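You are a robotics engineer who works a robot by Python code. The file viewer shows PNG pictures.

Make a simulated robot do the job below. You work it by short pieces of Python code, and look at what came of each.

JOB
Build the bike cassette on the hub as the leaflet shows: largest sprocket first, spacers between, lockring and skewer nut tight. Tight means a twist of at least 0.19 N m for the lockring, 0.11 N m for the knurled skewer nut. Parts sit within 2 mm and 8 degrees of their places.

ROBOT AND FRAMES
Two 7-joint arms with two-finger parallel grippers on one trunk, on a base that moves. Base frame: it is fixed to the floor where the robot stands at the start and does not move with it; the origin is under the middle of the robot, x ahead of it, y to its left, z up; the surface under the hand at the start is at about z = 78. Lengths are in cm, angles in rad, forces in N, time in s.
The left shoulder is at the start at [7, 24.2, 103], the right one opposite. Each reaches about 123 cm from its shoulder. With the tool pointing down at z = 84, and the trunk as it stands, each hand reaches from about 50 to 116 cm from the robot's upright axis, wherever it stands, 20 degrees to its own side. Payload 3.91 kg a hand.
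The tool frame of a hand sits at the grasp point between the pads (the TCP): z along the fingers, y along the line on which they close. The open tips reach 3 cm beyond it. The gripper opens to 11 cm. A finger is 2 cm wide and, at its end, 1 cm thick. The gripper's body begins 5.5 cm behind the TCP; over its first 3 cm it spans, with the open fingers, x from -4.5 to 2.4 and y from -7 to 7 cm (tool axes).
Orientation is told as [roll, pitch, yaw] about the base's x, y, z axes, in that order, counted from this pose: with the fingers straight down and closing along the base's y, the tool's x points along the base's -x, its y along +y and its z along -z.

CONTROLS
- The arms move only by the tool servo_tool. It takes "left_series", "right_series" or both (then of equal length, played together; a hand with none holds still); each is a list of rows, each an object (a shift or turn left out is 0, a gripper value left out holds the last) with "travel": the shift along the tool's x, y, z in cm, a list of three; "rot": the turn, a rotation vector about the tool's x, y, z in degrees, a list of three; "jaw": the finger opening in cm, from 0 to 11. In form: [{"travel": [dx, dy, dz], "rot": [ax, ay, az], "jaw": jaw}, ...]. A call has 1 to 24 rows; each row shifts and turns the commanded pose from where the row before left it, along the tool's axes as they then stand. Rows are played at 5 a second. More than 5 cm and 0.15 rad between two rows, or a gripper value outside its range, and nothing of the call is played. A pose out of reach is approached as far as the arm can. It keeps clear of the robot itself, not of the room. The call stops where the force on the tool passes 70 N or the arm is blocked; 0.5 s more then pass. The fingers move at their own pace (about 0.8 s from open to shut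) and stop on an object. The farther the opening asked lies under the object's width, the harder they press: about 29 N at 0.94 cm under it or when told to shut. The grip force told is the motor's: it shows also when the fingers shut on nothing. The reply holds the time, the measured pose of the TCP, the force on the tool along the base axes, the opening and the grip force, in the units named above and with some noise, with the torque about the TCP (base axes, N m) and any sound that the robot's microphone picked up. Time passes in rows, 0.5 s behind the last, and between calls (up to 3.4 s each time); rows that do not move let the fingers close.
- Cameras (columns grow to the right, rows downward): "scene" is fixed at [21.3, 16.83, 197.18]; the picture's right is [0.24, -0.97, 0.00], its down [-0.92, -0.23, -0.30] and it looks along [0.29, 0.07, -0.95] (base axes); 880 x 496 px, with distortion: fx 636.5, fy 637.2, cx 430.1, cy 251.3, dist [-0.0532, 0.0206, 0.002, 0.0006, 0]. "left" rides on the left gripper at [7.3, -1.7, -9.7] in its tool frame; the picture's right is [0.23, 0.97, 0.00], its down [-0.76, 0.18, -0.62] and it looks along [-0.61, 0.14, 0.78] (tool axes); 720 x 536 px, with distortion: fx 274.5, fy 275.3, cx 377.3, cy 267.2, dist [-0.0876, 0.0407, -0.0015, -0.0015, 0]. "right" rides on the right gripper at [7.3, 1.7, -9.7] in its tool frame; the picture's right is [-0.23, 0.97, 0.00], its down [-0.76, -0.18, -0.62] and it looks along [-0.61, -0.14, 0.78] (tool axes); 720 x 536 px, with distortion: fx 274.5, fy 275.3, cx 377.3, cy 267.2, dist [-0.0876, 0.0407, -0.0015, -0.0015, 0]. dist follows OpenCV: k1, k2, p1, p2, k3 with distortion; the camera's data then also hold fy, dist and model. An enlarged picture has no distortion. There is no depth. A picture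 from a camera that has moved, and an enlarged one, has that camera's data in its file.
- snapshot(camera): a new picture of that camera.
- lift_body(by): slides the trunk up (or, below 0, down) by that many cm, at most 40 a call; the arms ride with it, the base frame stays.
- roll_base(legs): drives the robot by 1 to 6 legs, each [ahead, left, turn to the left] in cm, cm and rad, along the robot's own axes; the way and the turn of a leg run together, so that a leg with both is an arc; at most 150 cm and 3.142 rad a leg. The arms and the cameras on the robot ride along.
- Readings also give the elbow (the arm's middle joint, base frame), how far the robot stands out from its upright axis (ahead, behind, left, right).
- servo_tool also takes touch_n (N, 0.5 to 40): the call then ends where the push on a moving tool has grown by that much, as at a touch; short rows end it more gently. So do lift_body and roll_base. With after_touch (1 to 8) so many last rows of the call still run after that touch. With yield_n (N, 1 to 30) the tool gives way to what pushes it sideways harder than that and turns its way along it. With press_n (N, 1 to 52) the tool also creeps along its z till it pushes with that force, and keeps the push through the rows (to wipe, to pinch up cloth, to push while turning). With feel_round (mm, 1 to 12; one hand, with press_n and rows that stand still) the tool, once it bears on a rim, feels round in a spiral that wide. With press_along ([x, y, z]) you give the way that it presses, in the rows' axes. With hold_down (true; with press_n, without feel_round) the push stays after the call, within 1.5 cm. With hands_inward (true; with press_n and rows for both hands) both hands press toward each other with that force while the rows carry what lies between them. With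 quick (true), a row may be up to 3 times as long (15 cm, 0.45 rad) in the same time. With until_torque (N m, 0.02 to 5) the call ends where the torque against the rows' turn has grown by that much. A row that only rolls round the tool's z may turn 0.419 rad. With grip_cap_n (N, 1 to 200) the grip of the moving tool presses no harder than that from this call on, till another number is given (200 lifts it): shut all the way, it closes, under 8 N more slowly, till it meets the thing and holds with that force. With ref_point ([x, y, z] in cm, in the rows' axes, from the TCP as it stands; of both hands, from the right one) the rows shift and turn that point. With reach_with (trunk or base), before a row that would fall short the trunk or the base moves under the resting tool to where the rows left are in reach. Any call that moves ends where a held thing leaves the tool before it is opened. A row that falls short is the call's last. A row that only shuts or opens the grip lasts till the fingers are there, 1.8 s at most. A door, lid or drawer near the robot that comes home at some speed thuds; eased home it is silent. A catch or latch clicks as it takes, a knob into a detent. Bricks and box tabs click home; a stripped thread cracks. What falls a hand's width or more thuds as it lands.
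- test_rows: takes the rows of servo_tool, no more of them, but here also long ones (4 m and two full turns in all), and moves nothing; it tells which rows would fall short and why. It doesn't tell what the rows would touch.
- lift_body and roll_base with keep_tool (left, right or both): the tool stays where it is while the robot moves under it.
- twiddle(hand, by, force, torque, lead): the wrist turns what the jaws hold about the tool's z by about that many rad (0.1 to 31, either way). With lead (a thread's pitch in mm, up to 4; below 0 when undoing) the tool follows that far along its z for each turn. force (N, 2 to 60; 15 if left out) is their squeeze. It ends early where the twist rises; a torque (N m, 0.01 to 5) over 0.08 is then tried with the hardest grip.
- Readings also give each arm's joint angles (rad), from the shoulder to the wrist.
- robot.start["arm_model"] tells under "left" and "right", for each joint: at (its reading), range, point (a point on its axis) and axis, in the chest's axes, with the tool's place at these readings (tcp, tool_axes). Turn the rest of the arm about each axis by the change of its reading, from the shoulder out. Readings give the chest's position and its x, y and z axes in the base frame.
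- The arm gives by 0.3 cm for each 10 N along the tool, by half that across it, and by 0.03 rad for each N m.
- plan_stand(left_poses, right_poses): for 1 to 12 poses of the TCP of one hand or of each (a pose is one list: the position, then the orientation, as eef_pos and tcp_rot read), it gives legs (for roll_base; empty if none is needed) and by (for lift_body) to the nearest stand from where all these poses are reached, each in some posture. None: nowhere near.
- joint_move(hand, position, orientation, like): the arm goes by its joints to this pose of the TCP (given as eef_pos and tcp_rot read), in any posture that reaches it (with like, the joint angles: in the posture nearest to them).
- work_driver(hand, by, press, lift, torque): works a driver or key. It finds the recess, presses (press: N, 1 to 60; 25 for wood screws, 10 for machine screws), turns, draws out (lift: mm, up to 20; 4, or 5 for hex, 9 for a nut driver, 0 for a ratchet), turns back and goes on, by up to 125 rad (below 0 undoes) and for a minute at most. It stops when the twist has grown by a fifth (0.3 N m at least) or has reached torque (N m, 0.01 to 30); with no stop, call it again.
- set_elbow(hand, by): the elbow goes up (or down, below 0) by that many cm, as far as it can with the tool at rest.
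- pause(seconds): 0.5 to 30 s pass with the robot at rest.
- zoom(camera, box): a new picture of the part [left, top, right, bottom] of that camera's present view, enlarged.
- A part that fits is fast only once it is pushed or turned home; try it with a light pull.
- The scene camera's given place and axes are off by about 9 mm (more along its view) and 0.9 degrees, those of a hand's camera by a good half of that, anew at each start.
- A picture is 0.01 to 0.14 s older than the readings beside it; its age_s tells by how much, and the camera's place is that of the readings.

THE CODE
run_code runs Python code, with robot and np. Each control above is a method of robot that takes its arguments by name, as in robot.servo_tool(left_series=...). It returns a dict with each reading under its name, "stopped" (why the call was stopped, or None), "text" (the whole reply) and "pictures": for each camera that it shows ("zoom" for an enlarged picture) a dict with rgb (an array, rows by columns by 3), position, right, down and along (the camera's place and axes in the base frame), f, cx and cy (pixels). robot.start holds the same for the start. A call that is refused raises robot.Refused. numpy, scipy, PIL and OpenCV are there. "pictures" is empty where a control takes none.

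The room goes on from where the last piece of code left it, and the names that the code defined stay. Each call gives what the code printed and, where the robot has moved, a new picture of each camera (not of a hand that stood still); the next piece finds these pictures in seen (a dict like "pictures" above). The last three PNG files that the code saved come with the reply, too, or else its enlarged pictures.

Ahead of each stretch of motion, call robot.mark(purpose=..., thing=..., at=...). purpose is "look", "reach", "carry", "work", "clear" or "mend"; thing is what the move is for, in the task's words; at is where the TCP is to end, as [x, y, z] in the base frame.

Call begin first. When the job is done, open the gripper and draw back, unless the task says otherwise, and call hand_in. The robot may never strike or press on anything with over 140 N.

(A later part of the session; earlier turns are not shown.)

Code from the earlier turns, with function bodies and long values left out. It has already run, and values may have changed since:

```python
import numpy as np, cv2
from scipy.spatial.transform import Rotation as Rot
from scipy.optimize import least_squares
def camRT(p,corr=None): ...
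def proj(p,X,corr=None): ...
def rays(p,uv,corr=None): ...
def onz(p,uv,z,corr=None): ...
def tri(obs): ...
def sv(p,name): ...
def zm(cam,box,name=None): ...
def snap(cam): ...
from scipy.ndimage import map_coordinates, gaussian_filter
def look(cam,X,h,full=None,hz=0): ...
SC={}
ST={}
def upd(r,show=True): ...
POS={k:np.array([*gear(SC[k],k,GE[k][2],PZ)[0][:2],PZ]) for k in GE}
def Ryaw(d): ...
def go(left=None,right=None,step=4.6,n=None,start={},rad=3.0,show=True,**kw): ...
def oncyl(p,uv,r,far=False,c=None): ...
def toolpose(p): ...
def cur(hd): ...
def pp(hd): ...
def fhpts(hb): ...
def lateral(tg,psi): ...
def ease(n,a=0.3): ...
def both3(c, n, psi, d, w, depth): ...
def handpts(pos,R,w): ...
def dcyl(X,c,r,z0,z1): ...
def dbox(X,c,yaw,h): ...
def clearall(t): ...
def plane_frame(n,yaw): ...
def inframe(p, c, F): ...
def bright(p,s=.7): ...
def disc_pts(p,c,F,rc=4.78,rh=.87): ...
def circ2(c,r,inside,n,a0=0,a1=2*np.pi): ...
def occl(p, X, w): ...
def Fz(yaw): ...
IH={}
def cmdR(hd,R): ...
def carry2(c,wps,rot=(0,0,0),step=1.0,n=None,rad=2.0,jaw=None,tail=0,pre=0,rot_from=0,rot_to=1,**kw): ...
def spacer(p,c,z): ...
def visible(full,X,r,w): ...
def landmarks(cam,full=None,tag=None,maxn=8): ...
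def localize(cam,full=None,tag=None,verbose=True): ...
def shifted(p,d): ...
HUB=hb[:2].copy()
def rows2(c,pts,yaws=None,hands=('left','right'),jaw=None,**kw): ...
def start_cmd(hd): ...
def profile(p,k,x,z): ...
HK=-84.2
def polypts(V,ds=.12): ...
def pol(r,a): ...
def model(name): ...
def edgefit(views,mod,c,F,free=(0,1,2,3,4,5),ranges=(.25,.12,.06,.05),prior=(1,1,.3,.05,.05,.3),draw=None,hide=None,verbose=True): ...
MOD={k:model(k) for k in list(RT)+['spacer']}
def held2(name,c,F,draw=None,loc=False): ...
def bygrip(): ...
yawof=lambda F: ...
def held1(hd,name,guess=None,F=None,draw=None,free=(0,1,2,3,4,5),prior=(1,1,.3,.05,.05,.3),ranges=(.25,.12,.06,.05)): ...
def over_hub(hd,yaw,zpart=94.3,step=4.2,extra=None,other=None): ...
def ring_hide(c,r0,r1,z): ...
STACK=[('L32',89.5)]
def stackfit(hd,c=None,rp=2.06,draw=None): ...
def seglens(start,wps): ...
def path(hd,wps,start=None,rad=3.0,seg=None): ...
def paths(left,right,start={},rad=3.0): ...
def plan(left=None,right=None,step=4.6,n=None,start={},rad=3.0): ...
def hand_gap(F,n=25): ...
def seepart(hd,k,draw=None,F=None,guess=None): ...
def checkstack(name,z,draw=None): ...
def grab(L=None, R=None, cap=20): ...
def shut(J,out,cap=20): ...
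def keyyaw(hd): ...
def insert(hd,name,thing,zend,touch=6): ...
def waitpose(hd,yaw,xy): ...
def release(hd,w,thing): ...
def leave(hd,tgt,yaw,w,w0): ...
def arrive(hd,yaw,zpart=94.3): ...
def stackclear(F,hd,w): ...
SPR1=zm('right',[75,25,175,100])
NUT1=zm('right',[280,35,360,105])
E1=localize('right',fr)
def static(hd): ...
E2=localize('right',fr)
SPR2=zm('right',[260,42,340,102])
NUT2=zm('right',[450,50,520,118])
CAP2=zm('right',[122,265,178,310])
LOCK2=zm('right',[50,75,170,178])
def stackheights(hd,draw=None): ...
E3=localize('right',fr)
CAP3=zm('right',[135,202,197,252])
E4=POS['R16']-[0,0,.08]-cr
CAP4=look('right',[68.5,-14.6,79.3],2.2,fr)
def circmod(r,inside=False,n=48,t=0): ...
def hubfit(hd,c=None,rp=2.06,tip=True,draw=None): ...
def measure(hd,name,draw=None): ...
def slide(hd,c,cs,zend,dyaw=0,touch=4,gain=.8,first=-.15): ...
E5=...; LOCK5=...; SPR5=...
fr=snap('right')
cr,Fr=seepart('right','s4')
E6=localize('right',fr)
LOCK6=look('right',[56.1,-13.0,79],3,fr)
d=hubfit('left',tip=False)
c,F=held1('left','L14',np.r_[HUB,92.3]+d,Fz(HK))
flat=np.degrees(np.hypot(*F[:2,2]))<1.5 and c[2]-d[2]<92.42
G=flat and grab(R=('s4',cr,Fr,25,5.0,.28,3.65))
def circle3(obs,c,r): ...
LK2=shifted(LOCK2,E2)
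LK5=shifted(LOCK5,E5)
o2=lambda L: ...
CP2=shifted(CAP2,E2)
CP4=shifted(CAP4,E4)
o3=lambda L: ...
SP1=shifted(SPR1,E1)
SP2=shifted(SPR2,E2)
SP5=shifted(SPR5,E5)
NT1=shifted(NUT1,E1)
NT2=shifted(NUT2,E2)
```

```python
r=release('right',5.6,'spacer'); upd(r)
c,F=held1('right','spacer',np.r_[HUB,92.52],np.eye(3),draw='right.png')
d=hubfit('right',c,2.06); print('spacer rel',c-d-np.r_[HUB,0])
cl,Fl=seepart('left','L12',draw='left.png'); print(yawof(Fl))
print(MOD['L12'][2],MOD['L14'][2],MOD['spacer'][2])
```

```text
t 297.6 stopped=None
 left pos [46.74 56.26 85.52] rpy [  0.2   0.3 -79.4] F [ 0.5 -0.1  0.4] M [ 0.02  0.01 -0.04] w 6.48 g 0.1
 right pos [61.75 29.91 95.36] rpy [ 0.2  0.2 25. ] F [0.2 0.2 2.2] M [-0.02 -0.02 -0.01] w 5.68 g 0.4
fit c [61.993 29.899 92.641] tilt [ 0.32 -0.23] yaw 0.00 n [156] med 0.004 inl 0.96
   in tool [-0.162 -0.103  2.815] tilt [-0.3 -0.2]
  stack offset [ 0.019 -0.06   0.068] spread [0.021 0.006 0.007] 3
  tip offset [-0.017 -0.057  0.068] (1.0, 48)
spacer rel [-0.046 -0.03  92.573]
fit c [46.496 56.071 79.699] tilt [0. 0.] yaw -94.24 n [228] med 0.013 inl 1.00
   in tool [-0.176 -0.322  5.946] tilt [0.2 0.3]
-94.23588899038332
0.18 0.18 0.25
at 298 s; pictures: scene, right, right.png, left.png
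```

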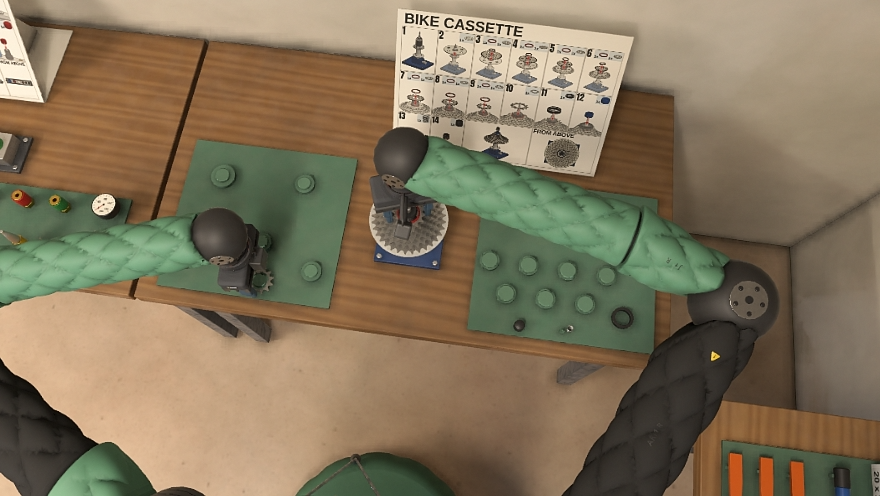

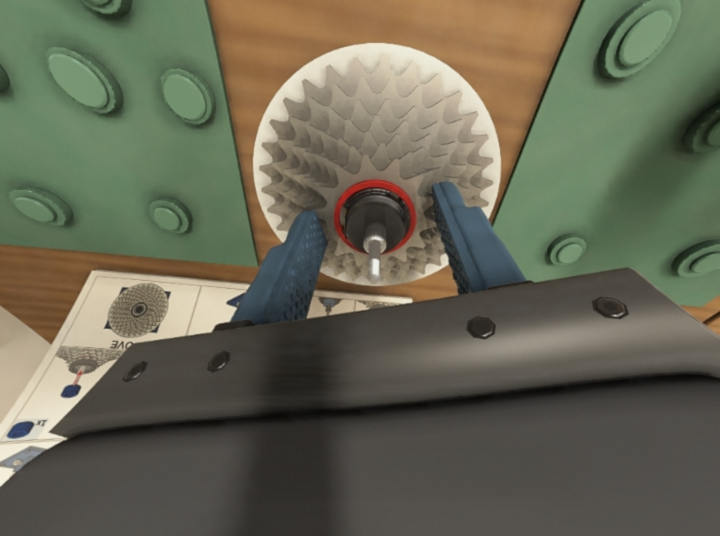

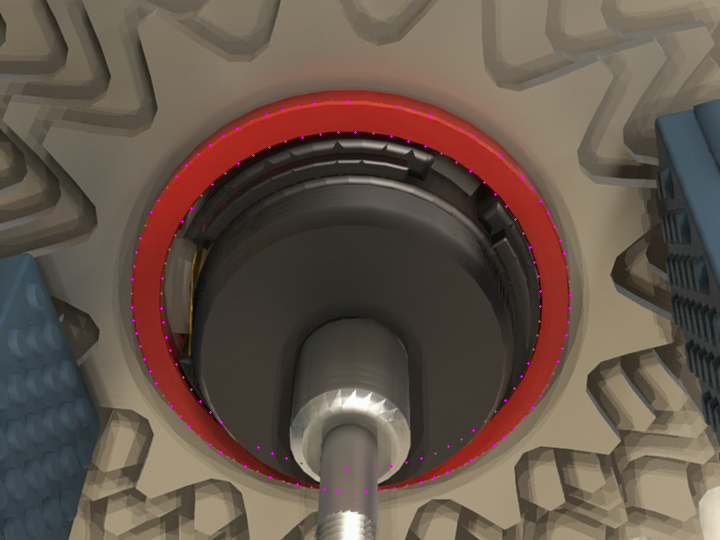

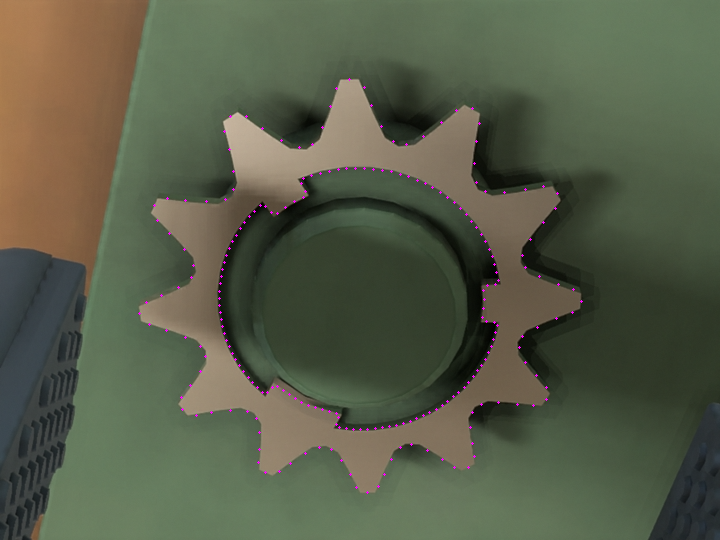

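```python
robot.mark(purpose='reach',thing='12T sprocket',at=[46.5,56.1,82.4])
G=grab(L=('L12',cl,Fl,-79.2,6.5,.33,4.2))
print(keyyaw('left'))
```

```text
fit c [46.399 56.053 79.547] tilt [0. 0.] yaw -94.24 n [228] med 0.013 inl 1.00
   in tool [0.018 0.047 2.71 ] tilt [ 0.1 -0.3]
t 300.1 stopped=None
 left pos [46.46 56.12 82.24] rpy [ -0.1   0.1 -79.2] F [ 0.8 -0.8 -0.6] M [ 0.01 -0.01 -0.01] w 5.25 g 15.2
 right pos [61.75 29.91 95.36] rpy [ 0.2  0.2 25. ] F [-0.3  0.3  0.5] M [-0.02  0.01  0.  ] w 5.64 g 0.0
fit c [46.41  55.928 79.669] tilt [0.01 0.  ] yaw -93.77 n [219] med 0.013 inl 1.00
   in tool [ 0.062 -0.026  2.626] tilt [-0.1 -0.1]
-69.65472199000493
at 300 s; pictures: scene, left, left.png
```

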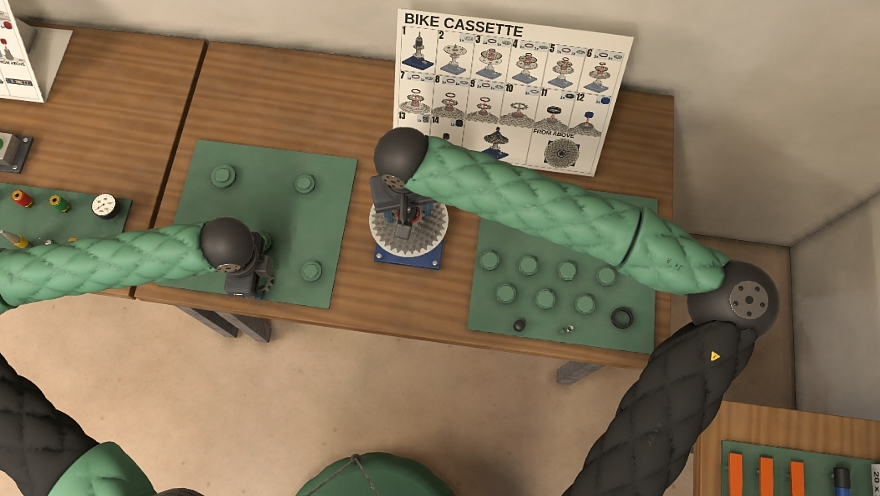

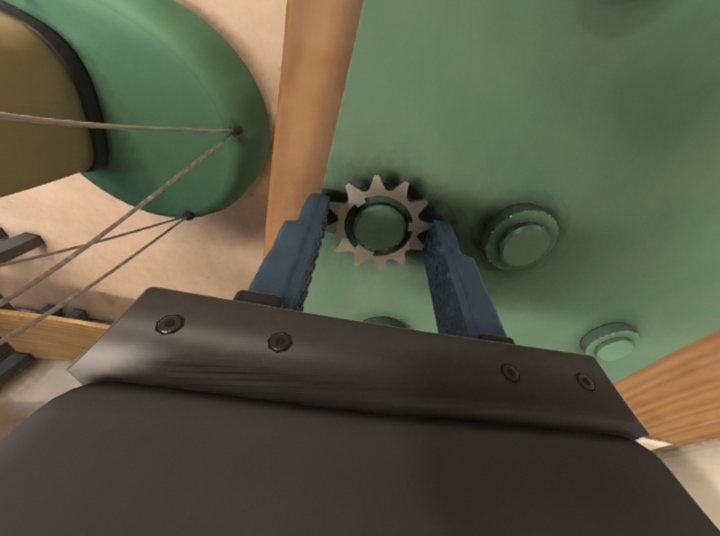

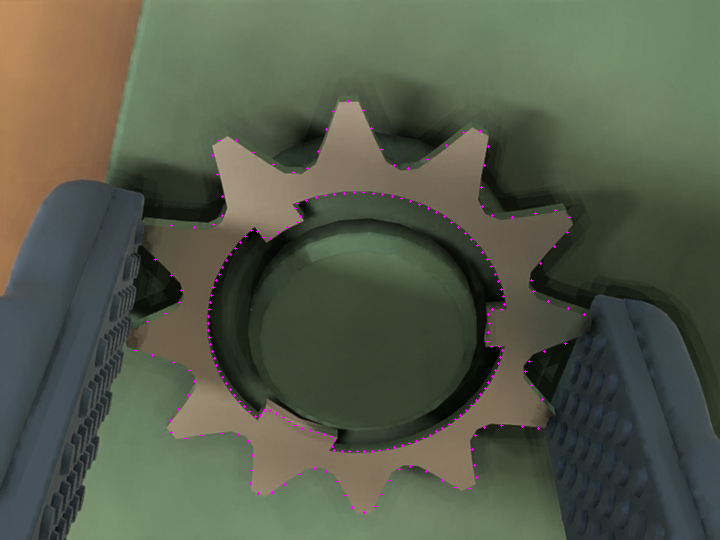

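```python
Lw=over_hub('left',keyyaw('left'),extra=2.8)
Rw=leave('right',[55.92,-12.97],25,5.6,5.6)
F_=paths(Lw,Rw); print(hand_gap(F_), stackclear(F_,'left',5.3), stackclear(F_,'right',5.6))
for w in Lw+Rw: print(np.round(w[0],2))
ser=plan(Lw,Rw); print(len(ser['left_series']))
print(robot.test_rows(**ser)['text'])
```

```text
[17.6 17.7 17.5 17.5 17.5 17.9 18.5 19.2 20.  20.8 21.6 22.3 23.  23.7 24.3 24.9 25.5 26.  26.1 25.8 25.4 25.4 25.9 26.8 28. ] 4.2 2.7
[46.45 55.87 85.8 ]
[ 57.79  37.05 101.63]
[ 62.07  29.94 101.63]
[62.07 29.94 96.93]
[ 61.8   29.91 101.6 ]
[57.04 -5.05 98.5 ]
[ 55.92 -12.97  85.5 ]
18
every row is in reach
at 300 s; pictures: scene
```

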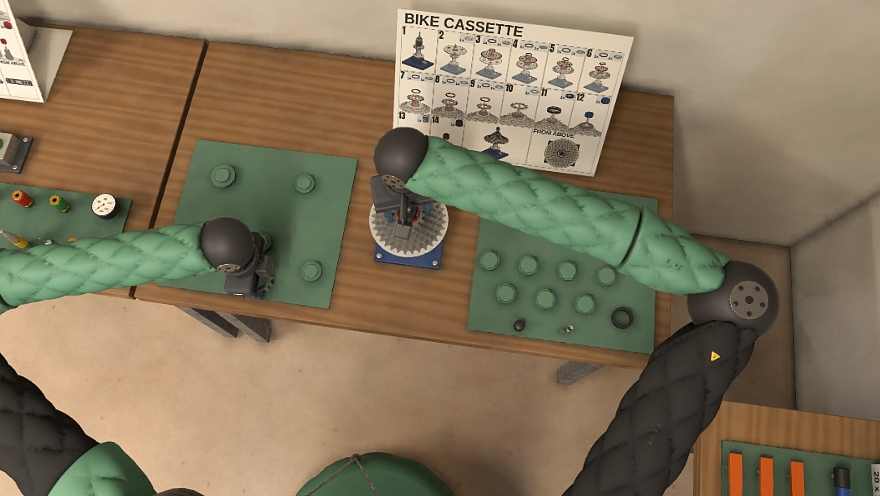

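```python
robot.mark(purpose='carry',thing='12T sprocket',at=[62.1,29.9,96.9])
r=go(Lw,Rw)
c,F,cs,ok=measure('left','L12',draw='left.png'); print(ok, np.degrees(F[:2,2]))
LOCK7=look('right',[55.92,-12.97,79.2],3.0); sv(LOCK7['rgb'],'right.png')
```

```text
rows 18
t 304.8 stopped=None
 left pos [62.09 30.   96.81] rpy [ -0.3   0.1 -69.8] F [ 0.3 -0.9 -0.2] M [-0.01  0.    0.01] w 5.25 g 15.6
 right pos [ 56.06 -12.83  85.4 ] rpy [ 0.3  0.1 25. ] F [0.6 0.6 0.3] M [-0.03  0.    0.02] w 5.64 g 0.0
fit c [62.063 30.04  94.319] tilt [ 0.5  -0.11] yaw -84.22 n [218] med 0.012 inl 0.97
   in tool [ 0.089 -0.033  2.574] tilt [-0.3  0.2]
  stack offset [ 0.024 -0.004  0.013] spread [0.021 0.016 0.015] 3
  tip offset [0.    0.001 0.013] (1.0, 48)
  off [0.03 0.05 2.04] key -0.0 (0.9724770642201835, 218)
True [ 0.501 -0.112]
at 305 s; pictures: scene, right, left, left.png, right.png
```

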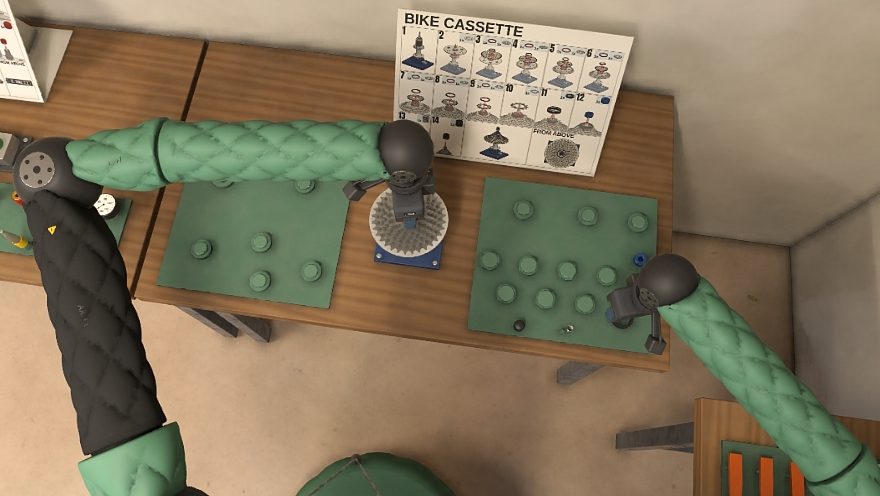

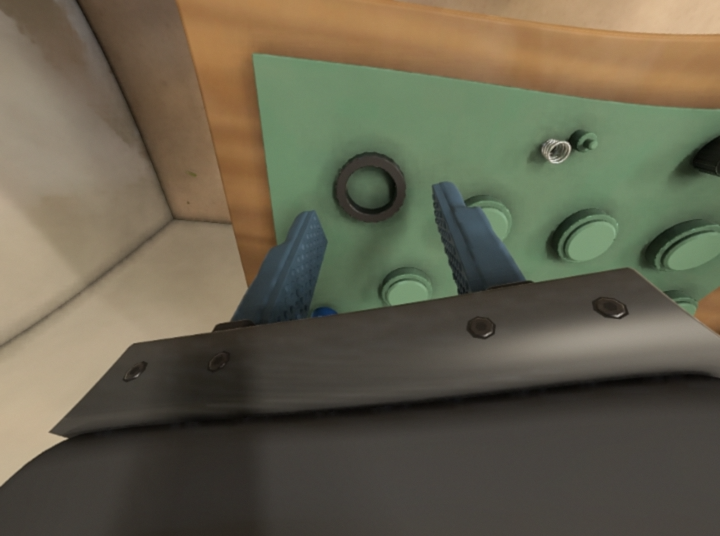

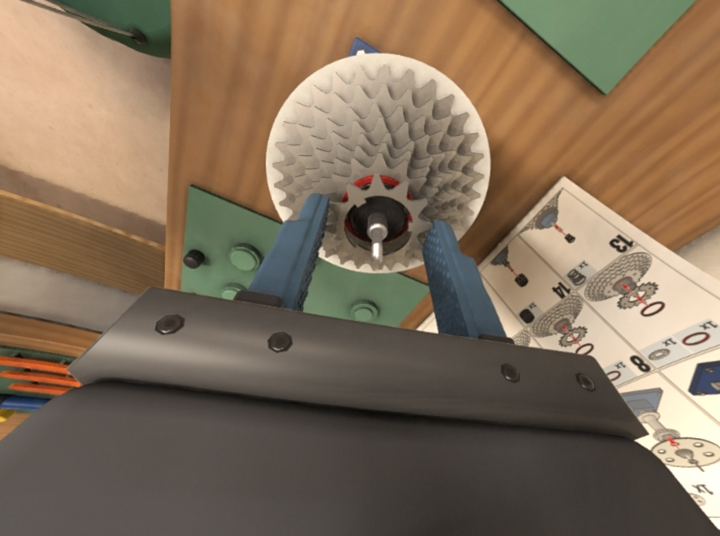

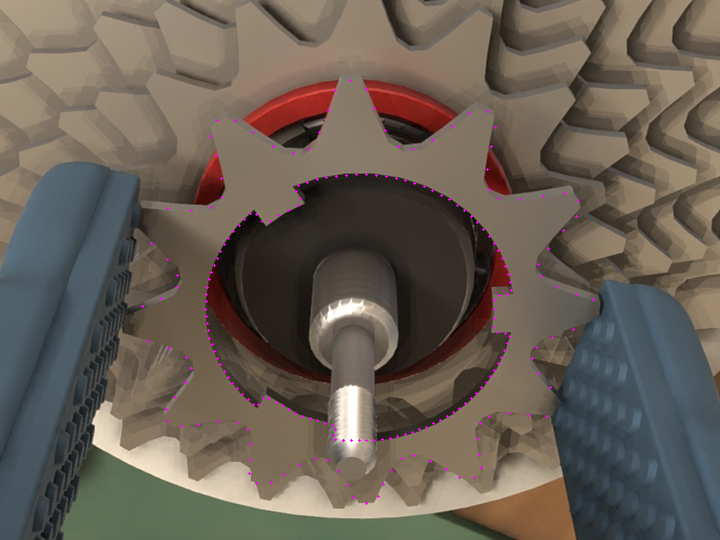

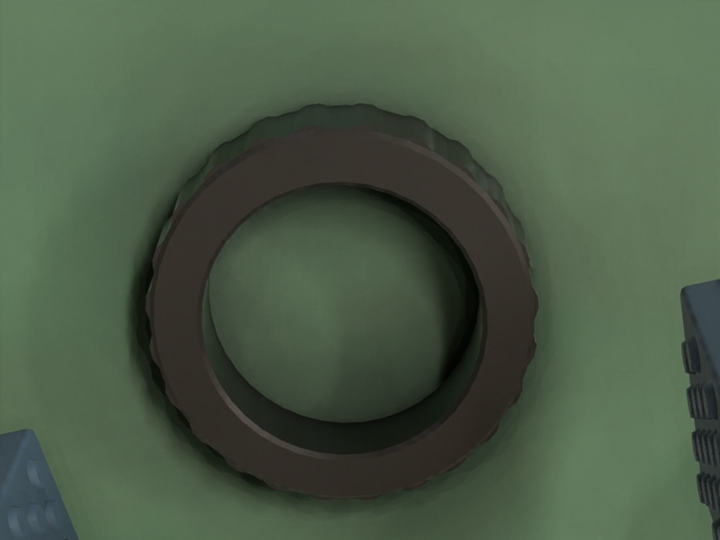

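```python
ok=insert('left','L12','12T sprocket',92.8,touch=5); print(ok)
pos,R=cur('left'); c=pos+R@IH['left'][0]; d=hubfit('left',c,2.8); print('rel',c-d-np.r_[HUB,0], yawof(R@IH['left'][1])-HK)
```

```text
fit c [62.066 30.04  94.313] tilt [ 0.45 -0.31] yaw -84.14 n [218] med 0.011 inl 0.96
   in tool [ 0.089 -0.03   2.58 ] tilt [-0.5  0.1]
  stack offset [ 0.023 -0.004  0.014] spread [0.02  0.016 0.016] 3
  tip offset [-0.001  0.002  0.014] (1.0, 48)
  off [0.03 0.05 2.03] key 0.1 (0.9587155963302753, 218)
t 306.7 stopped=None
 left pos [62.03 29.98 95.31] rpy [ -0.3   0.1 -69.8] F [-0.3 -1.3  0.2] M [-0.06 -0.01  0.  ] w 5.25 g 15.1
 right pos [ 56.06 -12.86  85.39] rpy [ 0.3  0.1 25. ] F [ 0.6  0.7 -1.3] M [ 0.    0.01 -0.01] w 5.64 g 0.0
['left [62.   29.99 95.47] rpy [ -0.15  -0.16 -69.67]']
fit c [61.933 30.043 92.87 ] tilt [0.4  0.31] yaw -84.33 n [215] med 0.011 inl 0.97
   in tool [ 0.079 -0.032  2.596] tilt [-0.   0.3]
  part z 92.87 wanted 92.8
True
  stack offset [-0.043 -0.046  0.046] spread [0.02  0.012 0.003] 3
  tip offset [-0.071 -0.033  0.046] (1.0, 48)
rel [-0.044  0.1   92.824] -0.12811629405671
at 307 s; pictures: scene, left, left.png
```

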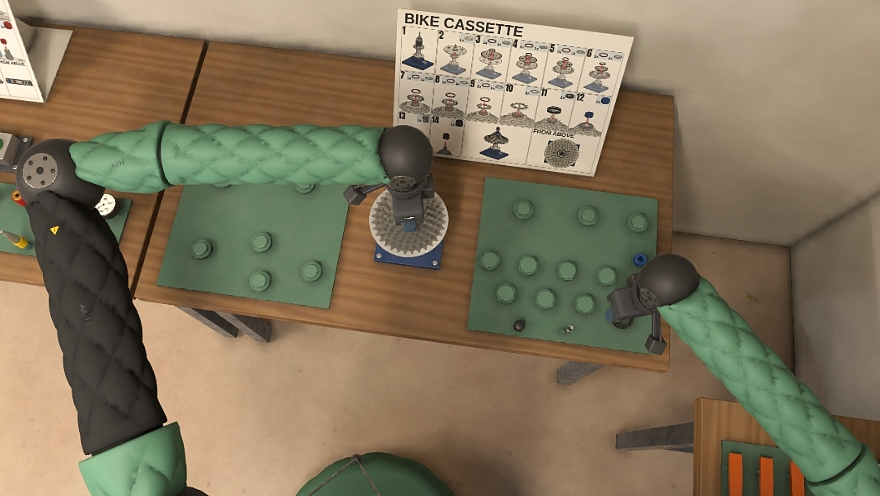

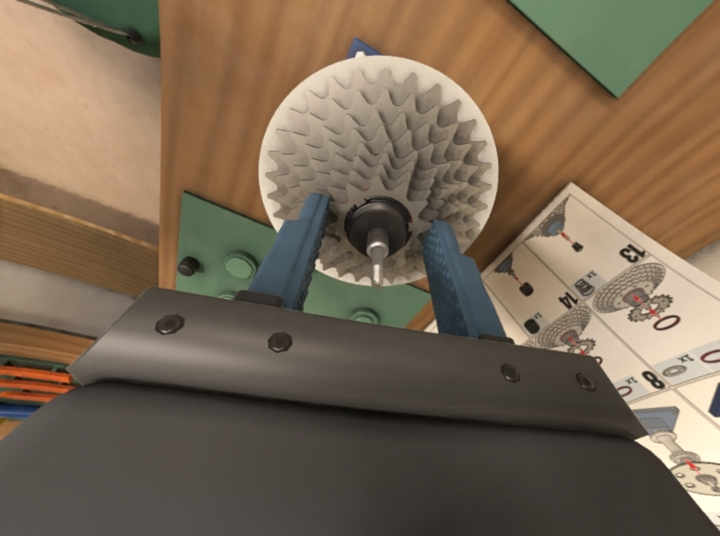

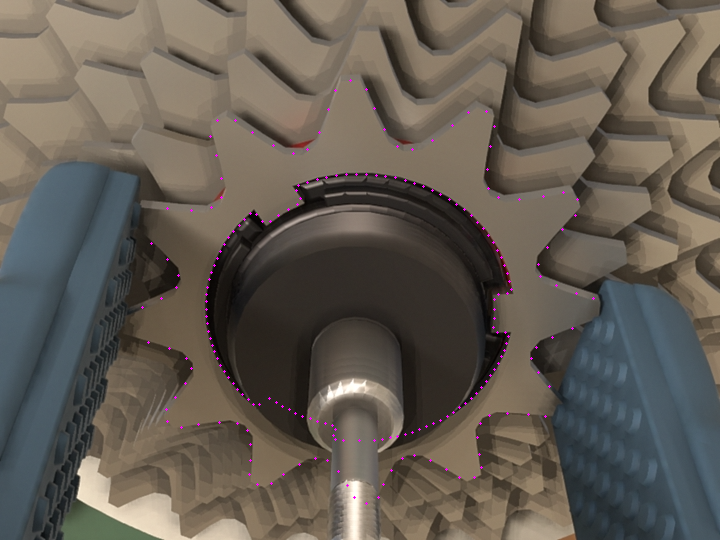

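```python
r=release('left',6.6,'12T sprocket'); upd(r)
c,F=held1('left','L12',c,R@IH['left'][1],draw='left.png')
d=hubfit('left',c,2.8); print('rel',c-d-np.r_[HUB,0], yawof(F)-HK)
STACK.append(('L12',92.75))
stackheights('left')
```

```text
t 307.3 stopped=None
 left pos [62.01 29.99 95.26] rpy [ -0.2   0.3 -69.8] F [0.5 0.3 0.2] M [-0.01  0.01  0.02] w 6.66 g 0.0
 right pos [ 56.07 -12.85  85.39] rpy [ 0.3  0.1 25. ] F [-0.3 -0.5  0. ] M [ 0.01 -0.01  0.  ] w 5.64 g 0.0
fit c [61.948 29.988 92.756] tilt [0.28 0.32] yaw -84.43 n [222] med 0.012 inl 0.95
   in tool [ 0.052 -0.046  2.56 ] tilt [0.4 0.1]
  stack offset [-0.022 -0.084 -0.057] spread [0.019 0.011 0.001] 3
  tip offset [-0.03  -0.065 -0.057] (1.0, 48)
rel [-0.05   0.082 92.813] -0.22579231796046884
disc [61.951 29.964 89.331] yaw -0.0 (1.0, 170)
L32 [62.011 29.919 89.44 ] yaw 2.5 (0.9142857142857143, 175)
R28 [61.971 29.907 89.896] yaw -1.0 (0.9929577464788732, 142)
L24 [62.01  29.893 90.333] yaw -0.0 (0.9534883720930233, 86)
R21 [62.017 29.913 90.817] yaw 0.7 (0.961038961038961, 77)
L18 [62.007 29.877 91.234] yaw 0.3 (0.9512195121951219, 41)
R16 [62.025 29.888 91.694] yaw 0.6 (0.9473684210526315, 38)
L14 [61.996 29.908 92.233] yaw 0.4 (0.9767441860465116, 43)
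L12 [61.967 29.958 92.703] yaw -0.0 (0.9803921568627451, 51)
steps [0.11 0.46 0.44 0.48 0.42 0.46 0.54 0.47]
at 307 s; pictures: scene, left, left.png
```

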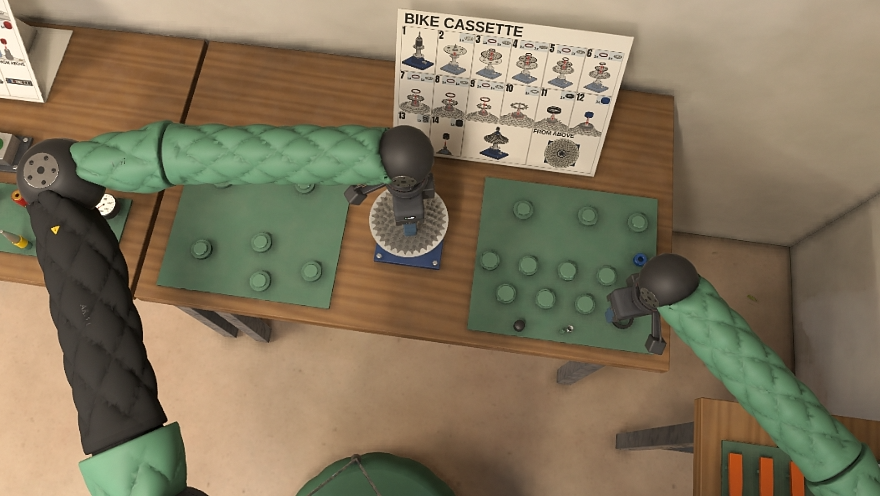

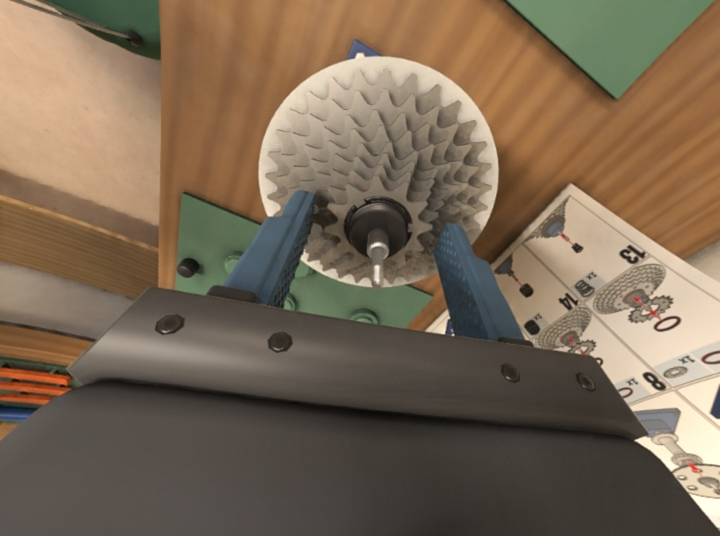

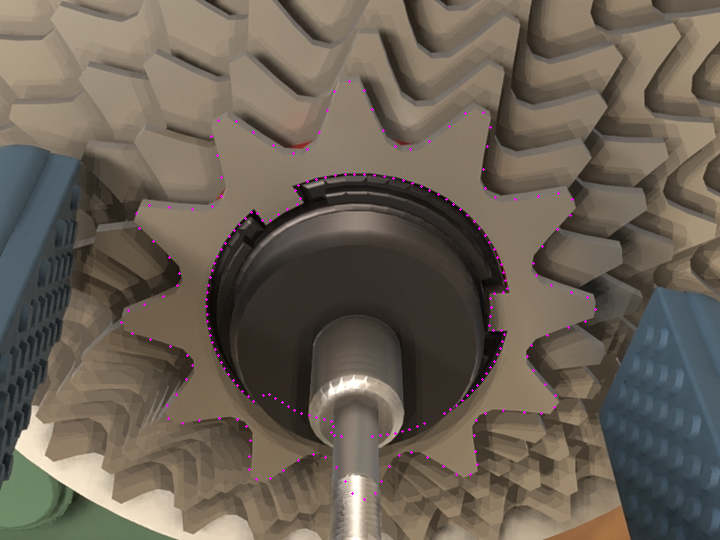

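```python
LOCK7=look('right',[55.92,-12.97,79.2],2.6)
im=(255*(LOCK7['rgb']/255.)**.55).astype(np.uint8); sv(im,'a.png')
full=snap('scene')
a=zm('scene',[520,95,620,145]); sv(a['rgb'],'b.png')
b=zm('scene',[410,105,540,170]); sv(b['rgb'],'c.png')
```

```text
at 307 s; pictures: a.png, b.png, c.png
```

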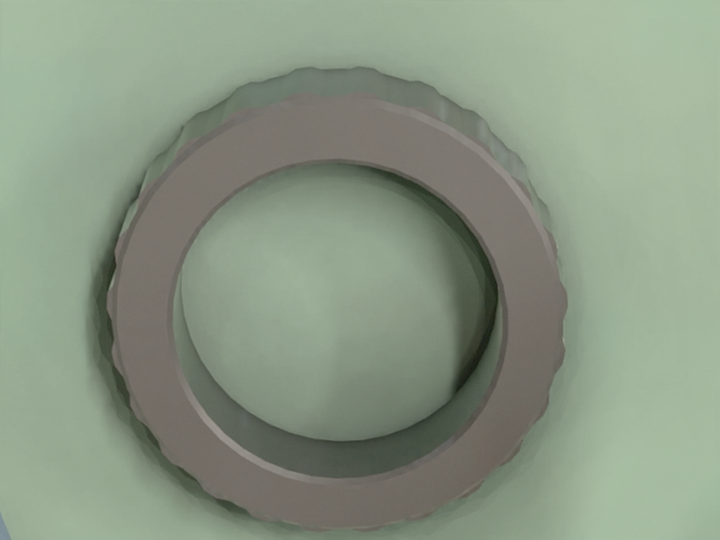

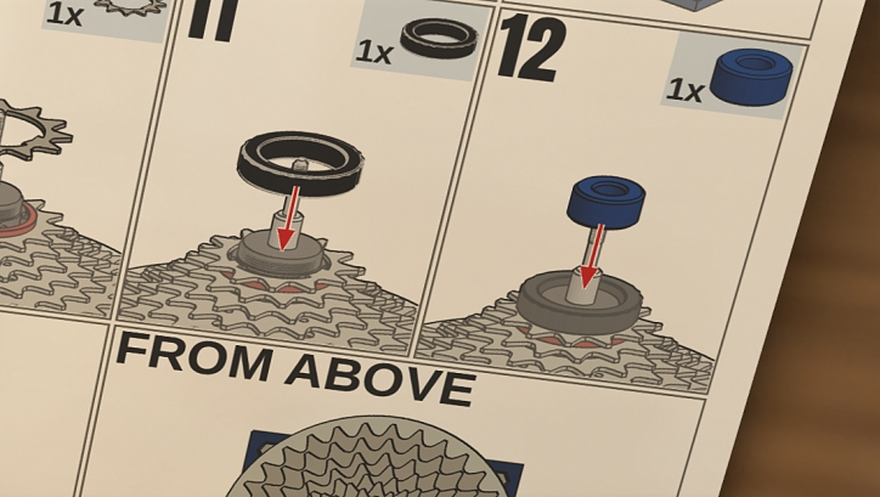

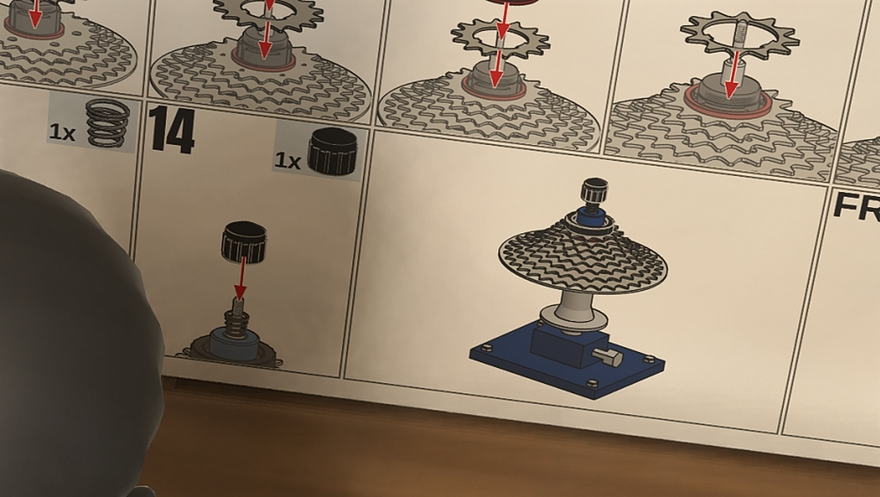

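```python
def edgepts(p,c,r,z,a0=0,a1=360,rg=.06,n=60,w=None,F=np.eye(3),thr=.2):
    # strongest radial edge near a circle; angles are counted from the way to the camera
    _,t=camRT(p); c=np.r_[c[:2],z] if len(c)==2 else np.array(c)+F[:,2]*z; tl=F.T@(t-c); a=np.arctan2(tl[1],tl[0])+np.radians(np.linspace(a0,a1,n,endpoint=False))
    N=np.c_[np.cos(a),np.sin(a),0*a]@F.T; s=np.arange(-rg,rg+1e-6,.003); X=c+r*N; uv=proj(p,X[:,None]+s[None,:,None]*N[:,None])
    img=np.sqrt(gaussian_filter(p['rgb'].astype(float),(.8,.8,0))+4); H,W=img.shape[:2]
    v=np.stack([map_coordinates(img[...,k],[uv[...,1],uv[...,0]],order=1,mode='nearest') for k in range(3)],-1)
    g=np.gradient(v,axis=1)*2; gm=g.mean(2,keepdims=True); G=gaussian_filter(np.sqrt(gm[...,0]**2+6*((g-gm)**2).sum(2)),(0,2))
    k=(G*np.exp(-.5*(s/(1.6*rg))**2)).argmax(1); gk=G[np.arange(n),k]; ok=(k>0)&(k<len(s)-1)&(gk>thr*.2)&((uv[...,0]>2)&(uv[...,0]<W-3)&(uv[...,1]>2)&(uv[...,1]<H-3)).all(1)
    if w is not None: ok&=~occl(p,X+rg*N,w)&~occl(p,X-rg*N,w)
    return uv[np.arange(n),k][ok]
def fitc(p,uv,z):
    X=np.array([onz(p,u,z) for u in np.array(uv,float)]).reshape(len(uv),-1)[:,:2]
    s=least_squares(lambda x:np.hypot(*(X-x[:2]).T)-x[2],np.r_[X.mean(0),1.5],loss='soft_l1',f_scale=.01); return s.x.round(3),np.median(abs(s.fun)).round(4)
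p=LOCK7
bot=[(345,441),(182,290),(497,290),(200,360),(250,413),(440,412),(480,362),(300,436),(390,435)]
topi=[(170,320),(508,320),(345,486),(340,158),(205,430),(270,474),(420,470),(480,412),(190,240),(250,180),(430,184),(490,245)]
topo=[(117,310),(558,310),(345,523),(340,98),(170,445),(520,425),(160,185),(500,175)]
for z in(78.7,): print('bottom',fitc(p,bot,z))
for z in(79.4,79.5,79.6,79.7): print(z,fitc(p,topi,z),fitc(p,topo,z))
print(camRT(p)[1])
```

```text
bottom (array([ 56.152, -13.113,   1.501]), np.float64(0.0039))
79.4 (array([ 56.204, -13.097,   1.583]), np.float64(0.0122)) (array([ 56.159, -13.12 ,   2.017]), np.float64(0.0108))
79.5 (array([ 56.162, -13.103,   1.573]), np.float64(0.0122)) (array([ 56.117, -13.125,   2.004]), np.float64(0.0108))
79.6 (array([ 56.12 , -13.108,   1.562]), np.float64(0.0121)) (array([ 56.075, -13.131,   1.991]), np.float64(0.0107))
79.7 (array([ 56.078, -13.114,   1.552]), np.float64(0.012)) (array([ 56.033, -13.136,   1.978]), np.float64(0.0107))
[ 49.652 -13.967  94.979]
at 307 s; pictures: none, as the robot has not moved
```

```python
def mcfit(views,circs,c,F=np.eye(3),free=(0,1,2),ranges=(.15,.08,.04,.03),prior=(1,1,.3,.05,.05),draw=None,hide=None,verbose=True,n=60):
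    c0=np.array(c,float); F0=np.array(F,float); x=np.zeros(5); free=list(free)
    pose=lambda x:(c0+x[:3],Rot.from_rotvec([x[3],x[4],0]).as_matrix()@F0)
    for rg in ranges:
        c,F=pose(x); M=[]
        for p,w in views:
            for r,dz,a0,a1 in circs:
                uv=edgepts(p,c,r,dz,a0,a1,rg,max(8,int(n*(a1-a0)/360)),w,F)
                if len(uv)==0: continue
                o,D=rays(p,uv)
                if hide is not None:
                    zc=(c+F[:,2]*dz)[2]; X=o+D*((zc-o[2])/D[:,2])[:,None]; k=~hide(p,X); uv,D=uv[k],D[k]
                if len(uv): M.append((p,r,dz,o,D,uv))
        def res(y):
            xx=x.copy(); xx[free]=y; c,F=pose(xx); out=[]
            for p,r,dz,o,D,uv in M:
                ol=F.T@(o-c); Dl=D@F; Q=ol+Dl*((dz-ol[2])/Dl[:,2])[:,None]; out.append(np.hypot(Q[:,0],Q[:,1])-r)
            return np.concatenate(out)
        fsc=max(.01,rg/4)
        def rob(y):
            e=res(y); xx=x.copy(); xx[free]=y
            return np.r_[np.sign(e)*fsc*np.sqrt(np.log1p((e/fsc)**2)),.04*xx/np.array(prior)]
        x[free]=least_squares(rob,x[free]).x
    c,F=pose(x); e=res(x[free]); mcfit.q=(round(float(np.mean(abs(e)<.02)),2),len(e)); i=0; per=[]
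    for m in M: per.append('%.3f(%d)'%(np.median(e[i:i+len(m[5])]),len(m[5]))); i+=len(m[5])
    if verbose: print('fit',c.round(3),'tilt',np.degrees(F[:2,2]).round(1),mcfit.q,per)
    if draw:
        ims=[]
        for p,w in views:
            im=(255*(p['rgb']/255.)**.6).astype(np.uint8)
            for m in M:
                if m[0] is p:
                    o,D=m[3],m[4]; ol=F.T@(o-c); Dl=D@F; Q=ol+Dl*((m[2]-ol[2])/Dl[:,2])[:,None]; Q[:,:2]*=(m[1]/np.hypot(Q[:,0],Q[:,1]))[:,None]
                    for u in proj(p,Q@F.T+c): cv2.circle(im,(int(round(u[0])),int(round(u[1]))),1,(255,0,255),-1)
            ims.append(np.pad(im,((0,max(0,540-im.shape[0])),(0,0),(0,0))))
        sv(np.hstack(ims),draw)
    return c,F
LKM=[(1.5,-.4,105,255),(1.5,.33,-70,70),(1.57,.4,90,270),(2.07,-.36,-55,55),(2.07,.33,110,250)]
c,F=mcfit([(LOCK7,5.64)],LKM,[56.15,-13.11,79.1],free=(0,1,2,3,4),draw='a.png')
def fake(hd,pos,R):
    p=dict(snap(hd)); p0,R0_=toolpose(p); Q=R@R0_.T
    p['position']=np.array(pos)+Q@(np.array(p['position'])-p0)
    for k in('right','down','along'): p[k]=Q@np.array(p[k])
    return p
for pos,yaw in(([57,56,99],-35),([55,55,99],-25),([54,54,98],-20),([55,54,97],-25)):
    p=fake('left',pos,Ryaw(yaw)); X=np.array([np.r_[HUB,z] for z in(92.8,95,99)]); print(pos,yaw,proj(p,X).round(0).tolist(),occl(p,X,6.6),camRT(p)[1].round(1),round(dcyl(handpts(np.array(pos,float),Ryaw(yaw),6.6),HUB,0,80,130),1))
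```

```text
fit [ 56.126 -13.123  79.138] tilt [ 0.4 -0.1] (0.89, 110) ['-0.000(25)', '-0.002(23)', '-0.003(30)', '0.005(11)', '0.013(21)']
[57, 56, 99] -35 [[152.0, 336.0], [137.0, 355.0], [100.0, 400.0]] [ True  True  True] [ 50.2  58.7 108.7] 18.5
[55, 55, 99] -25 [[131.0, 320.0], [113.0, 340.0], [67.0, 386.0]] [ True  True  True] [ 47.8  56.5 108.7] 17.8
[54, 54, 98] -20 [[117.0, 320.0], [95.0, 342.0], [40.0, 393.0]] [ True  True  True] [ 46.7  54.8 107.7] 17.1
[55, 54, 97] -25 [[124.0, 337.0], [103.0, 359.0], [49.0, 415.0]] [ True  True  True] [ 47.8  55.5 106.7] 16.8
at 307 s; pictures: a.png
```

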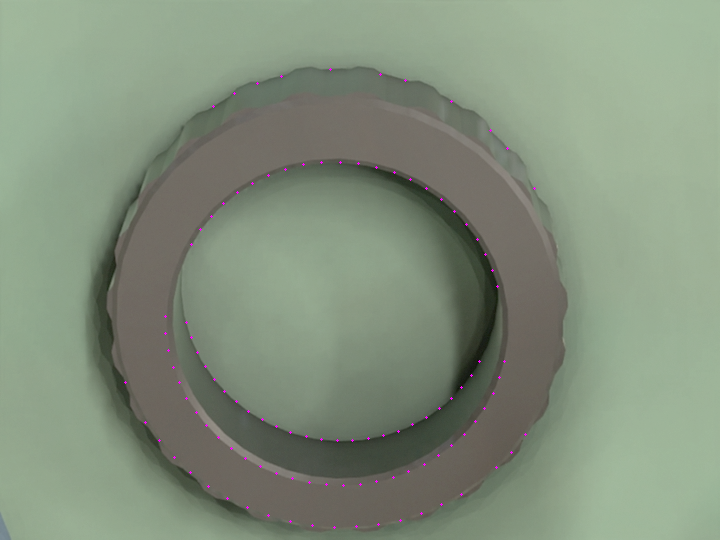

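```python
for pos,yaw in(([54,54,101],-15),([53,53,101],-15),([55,53,101.6],-20),([54,53,101.6],-20),([52,52,101.6],-15),([56,53,101.6],-25)):
    p=fake('left',pos,Ryaw(yaw)); X=np.array([np.r_[HUB,z] for z in(92.8,95,99)]); uv=proj(p,X); print(pos,yaw,uv.round(0).tolist(),(150-(uv[:,1]-288)*.98-uv[:,0]).round(0),camRT(p)[1].round(1),round(dcyl(handpts(np.array(pos,float),Ryaw(yaw),6.6),HUB,0,80,130),1))
```

```text
[54, 54, 101] -15 [[119.0, 280.0], [99.0, 297.0], [50.0, 337.0]] [39. 42. 52.] [ 46.7  54.2 110.7] 17.0
[53, 53, 101] -15 [[136.0, 288.0], [118.0, 305.0], [76.0, 345.0]] [14. 15. 19.] [ 45.7  53.2 110.7] 16.4
[55, 53, 101.6] -20 [[147.0, 283.0], [131.0, 300.0], [93.0, 337.0]] [8. 8. 9.] [ 47.7  53.8 111.3] 15.8
[54, 53, 101.6] -20 [[153.0, 291.0], [138.0, 308.0], [103.0, 345.0]] [-6. -7. -9.] [ 46.7  53.8 111.3] 16.1
[52, 52, 101.6] -15 [[156.0, 291.0], [141.0, 308.0], [106.0, 345.0]] [ -9. -10. -12.] [ 44.7  52.2 111.3] 15.9
[56, 53, 101.6] -25 [[159.0, 290.0], [144.0, 307.0], [110.0, 344.0]] [-11. -13. -15.] [ 48.8  54.5 111.3] 15.6
at 307 s; pictures: none, as the robot has not moved
```

```python
def heldc(hd,circs,c,F=np.eye(3),h=2.6,free=(0,1,2,3,4),draw=None,ranges=(.2,.1,.05,.03),hide=None,prior=(1,1,.3,.05,.05)):
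    full=snap(hd); pos,R=toolpose(full); p=look(hd,c,h,full)
    c,F=mcfit([(p,ST[hd+'_width'])],circs,c,F,free=free,draw=draw,ranges=ranges,hide=hide,prior=prior); IH[hd]=(R.T@(c-pos),R.T@F); print('   in tool',IH[hd][0].round(3),'tilt',np.degrees(IH[hd][1][:2,2]).round(1)); return c,F
cs_=[heldc('right',LKM,[56.13,-13.12,79.12],free=(0,1,2))[0] for i in range(3)]
c=np.mean(cs_,0)
robot.mark(purpose='reach',thing='lockring',at=[56.1,-13.1,82.0])
r=go(right=[(c+[0,0,2.85],Ryaw(25),5.2)],n=3)
c,F=heldc('right',LKM,c,free=(0,1,2),draw='right.png'); t=IH['right'][0]
if abs(t[0])<.2 and abs(t[1])<.22 and abs(t[2]-2.85)<.13 and mcfit.q[0]>.7:
    r=upd(robot.servo_tool(right_series=[{'jaw':3.3},{'travel':[0,0,0]}],grip_cap_n=200))
    c,F=heldc('right',LKM,c,draw='right.png')
else: print('NOT CLOSED')
```

```text
fit [ 56.126 -13.12   79.135] tilt [0. 0.] (0.93, 111) ['-0.002(25)', '-0.005(23)', '-0.002(29)', '0.005(13)', '0.010(21)']
   in tool [ 0.058 -0.343  6.398] tilt [-0.1  0.2]
fit [ 56.127 -13.12   79.132] tilt [0. 0.] (0.92, 112) ['-0.003(25)', '-0.005(23)', '-0.002(30)', '0.005(13)', '0.010(21)']
   in tool [ 0.056 -0.343  6.4  ] tilt [-0.1  0.2]
fit [ 56.13  -13.119  79.13 ] tilt [0. 0.] (0.92, 111) ['-0.003(25)', '-0.007(23)', '-0.003(29)', '0.007(12)', '0.015(22)']
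   in tool [ 0.054 -0.343  6.402] tilt [-0.1  0.2]
rows 3
t 308.3 stopped=None
 left pos [62.01 29.95 95.27] rpy [ -0.2   0.3 -69.8] F [-1.2 -0.4 -1.1] M [0.02 0.02 0.  ] w 6.66 g 0.2
 right pos [ 56.02 -13.17  81.71] rpy [-0.1  0.2 25. ] F [-0.2  0.8 -0.1] M [ 0.02 -0.01 -0.03] w 5.25 g 0.0
fit [ 56.095 -13.134  79.117] tilt [0. 0.] (0.74, 35) ['-0.000(13)', '-0.004(4)', '0.001(13)', '-0.001(1)', '0.004(4)']
   in tool [-0.024  0.019  2.744] tilt [ 0.1 -0.1]
t 309.3 stopped=None
 left pos [62.09 30.05 95.31] rpy [ -0.2   0.3 -69.8] F [0.2 0.4 0.4] M [ 0.   -0.02  0.03] w 6.66 g 0.1
 right pos [ 55.99 -13.23  81.79] rpy [ 0.   0.2 25. ] F [ 0.7 -1.1  0.2] M [-0.01 -0.01  0.  ] w 3.34 g 0.0
fit [ 55.996 -13.139  79.156] tilt [-0.7  1.1] (0.78, 36) ['-0.003(12)', '0.000(4)', '0.004(13)', '0.014(1)', '-0.014(6)']
   in tool [ 0.022 -0.052  2.766] tilt [0.3 1.3]
at 309 s; pictures: scene, right, right.png
```

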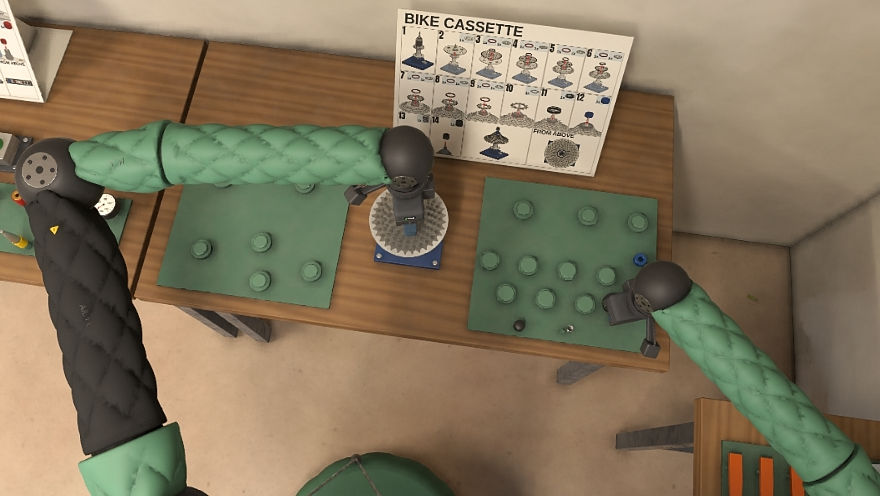

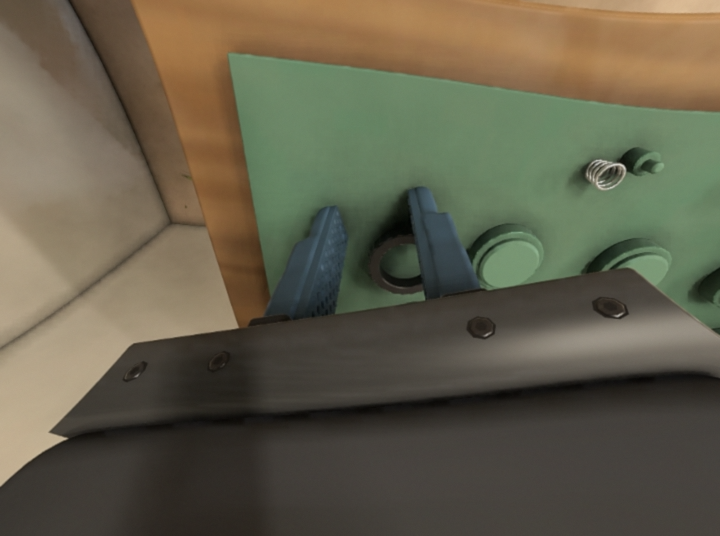

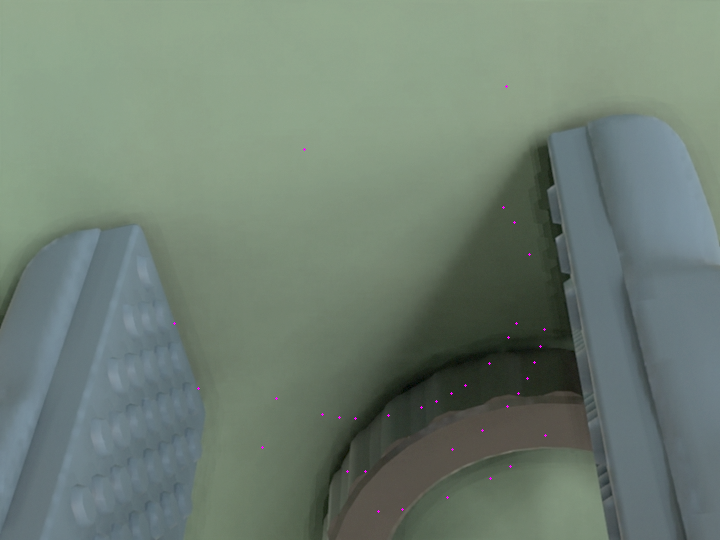

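```python
print(r['text'])
full=snap('right'); print(onz(full,np.array([405.,263.]),79.3))
a=zm('right',[330,190,500,320]); sv((255*(a['rgb']/255.)**.6).astype(np.uint8),'a.png')
b=zm('scene',[560,240,690,360]); sv(b['rgb'],'b.png')
print(pp('right'))
```

```text
time: 309.3
left_eef_pos: [62.09, 30.05, 95.31]
left_tcp_rot: [-0.003, 0.006, -1.218]
left_wrist_force: [0.2, 0.4, 0.4]
left_mean force: [-0.14, -0.02, -0.17]
left_moment: [0.0, -0.02, 0.03]
left_width: 6.66
left_grip_force: 0.1
left_joint angles: [1.843, 0.625, -1.653, 1.977, 1.801, -1.557, 0.122]
left_elbow: [46.21, 77.88, 114.98]
right_eef_pos: [55.99, -13.23, 81.79]
right_tcp_rot: [0.0, 0.004, 0.437]
right_wrist_force: [0.7, -1.1, 0.2]
right_mean force: [-0.06, -0.05, 0.11]
right_moment: [-0.01, -0.01, 0.0]
right_width: 3.34
right_grip_force: 0.0
right_joint angles: [1.66, 1.272, -1.696, 2.176, 1.562, -1.522, 0.469]
right_elbow: [21.56, -49.79, 103.59]
right joints allow a turn about the tool's z of: [2.443, -3.316]
trunk travel left (down, up): [-47.1, 46.9]
robot x, y, heading: [-5.15, 25.3, 0.008]
stands out: [73.3, 27.0, 60.6, 83.6]
chest position: [-4.36, 24.7, 102.48]
chest axes: [[1.0, 0.0036, -0.0084], [-0.0035, 1.0, 0.0022], [0.0084, -0.0022, 1.0]]
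[ 58.329 -10.968  79.3  ]
right [ 56.   -13.08  81.92] rpy [-0.05  0.15 24.92]
at 309 s; pictures: a.png, b.png
```

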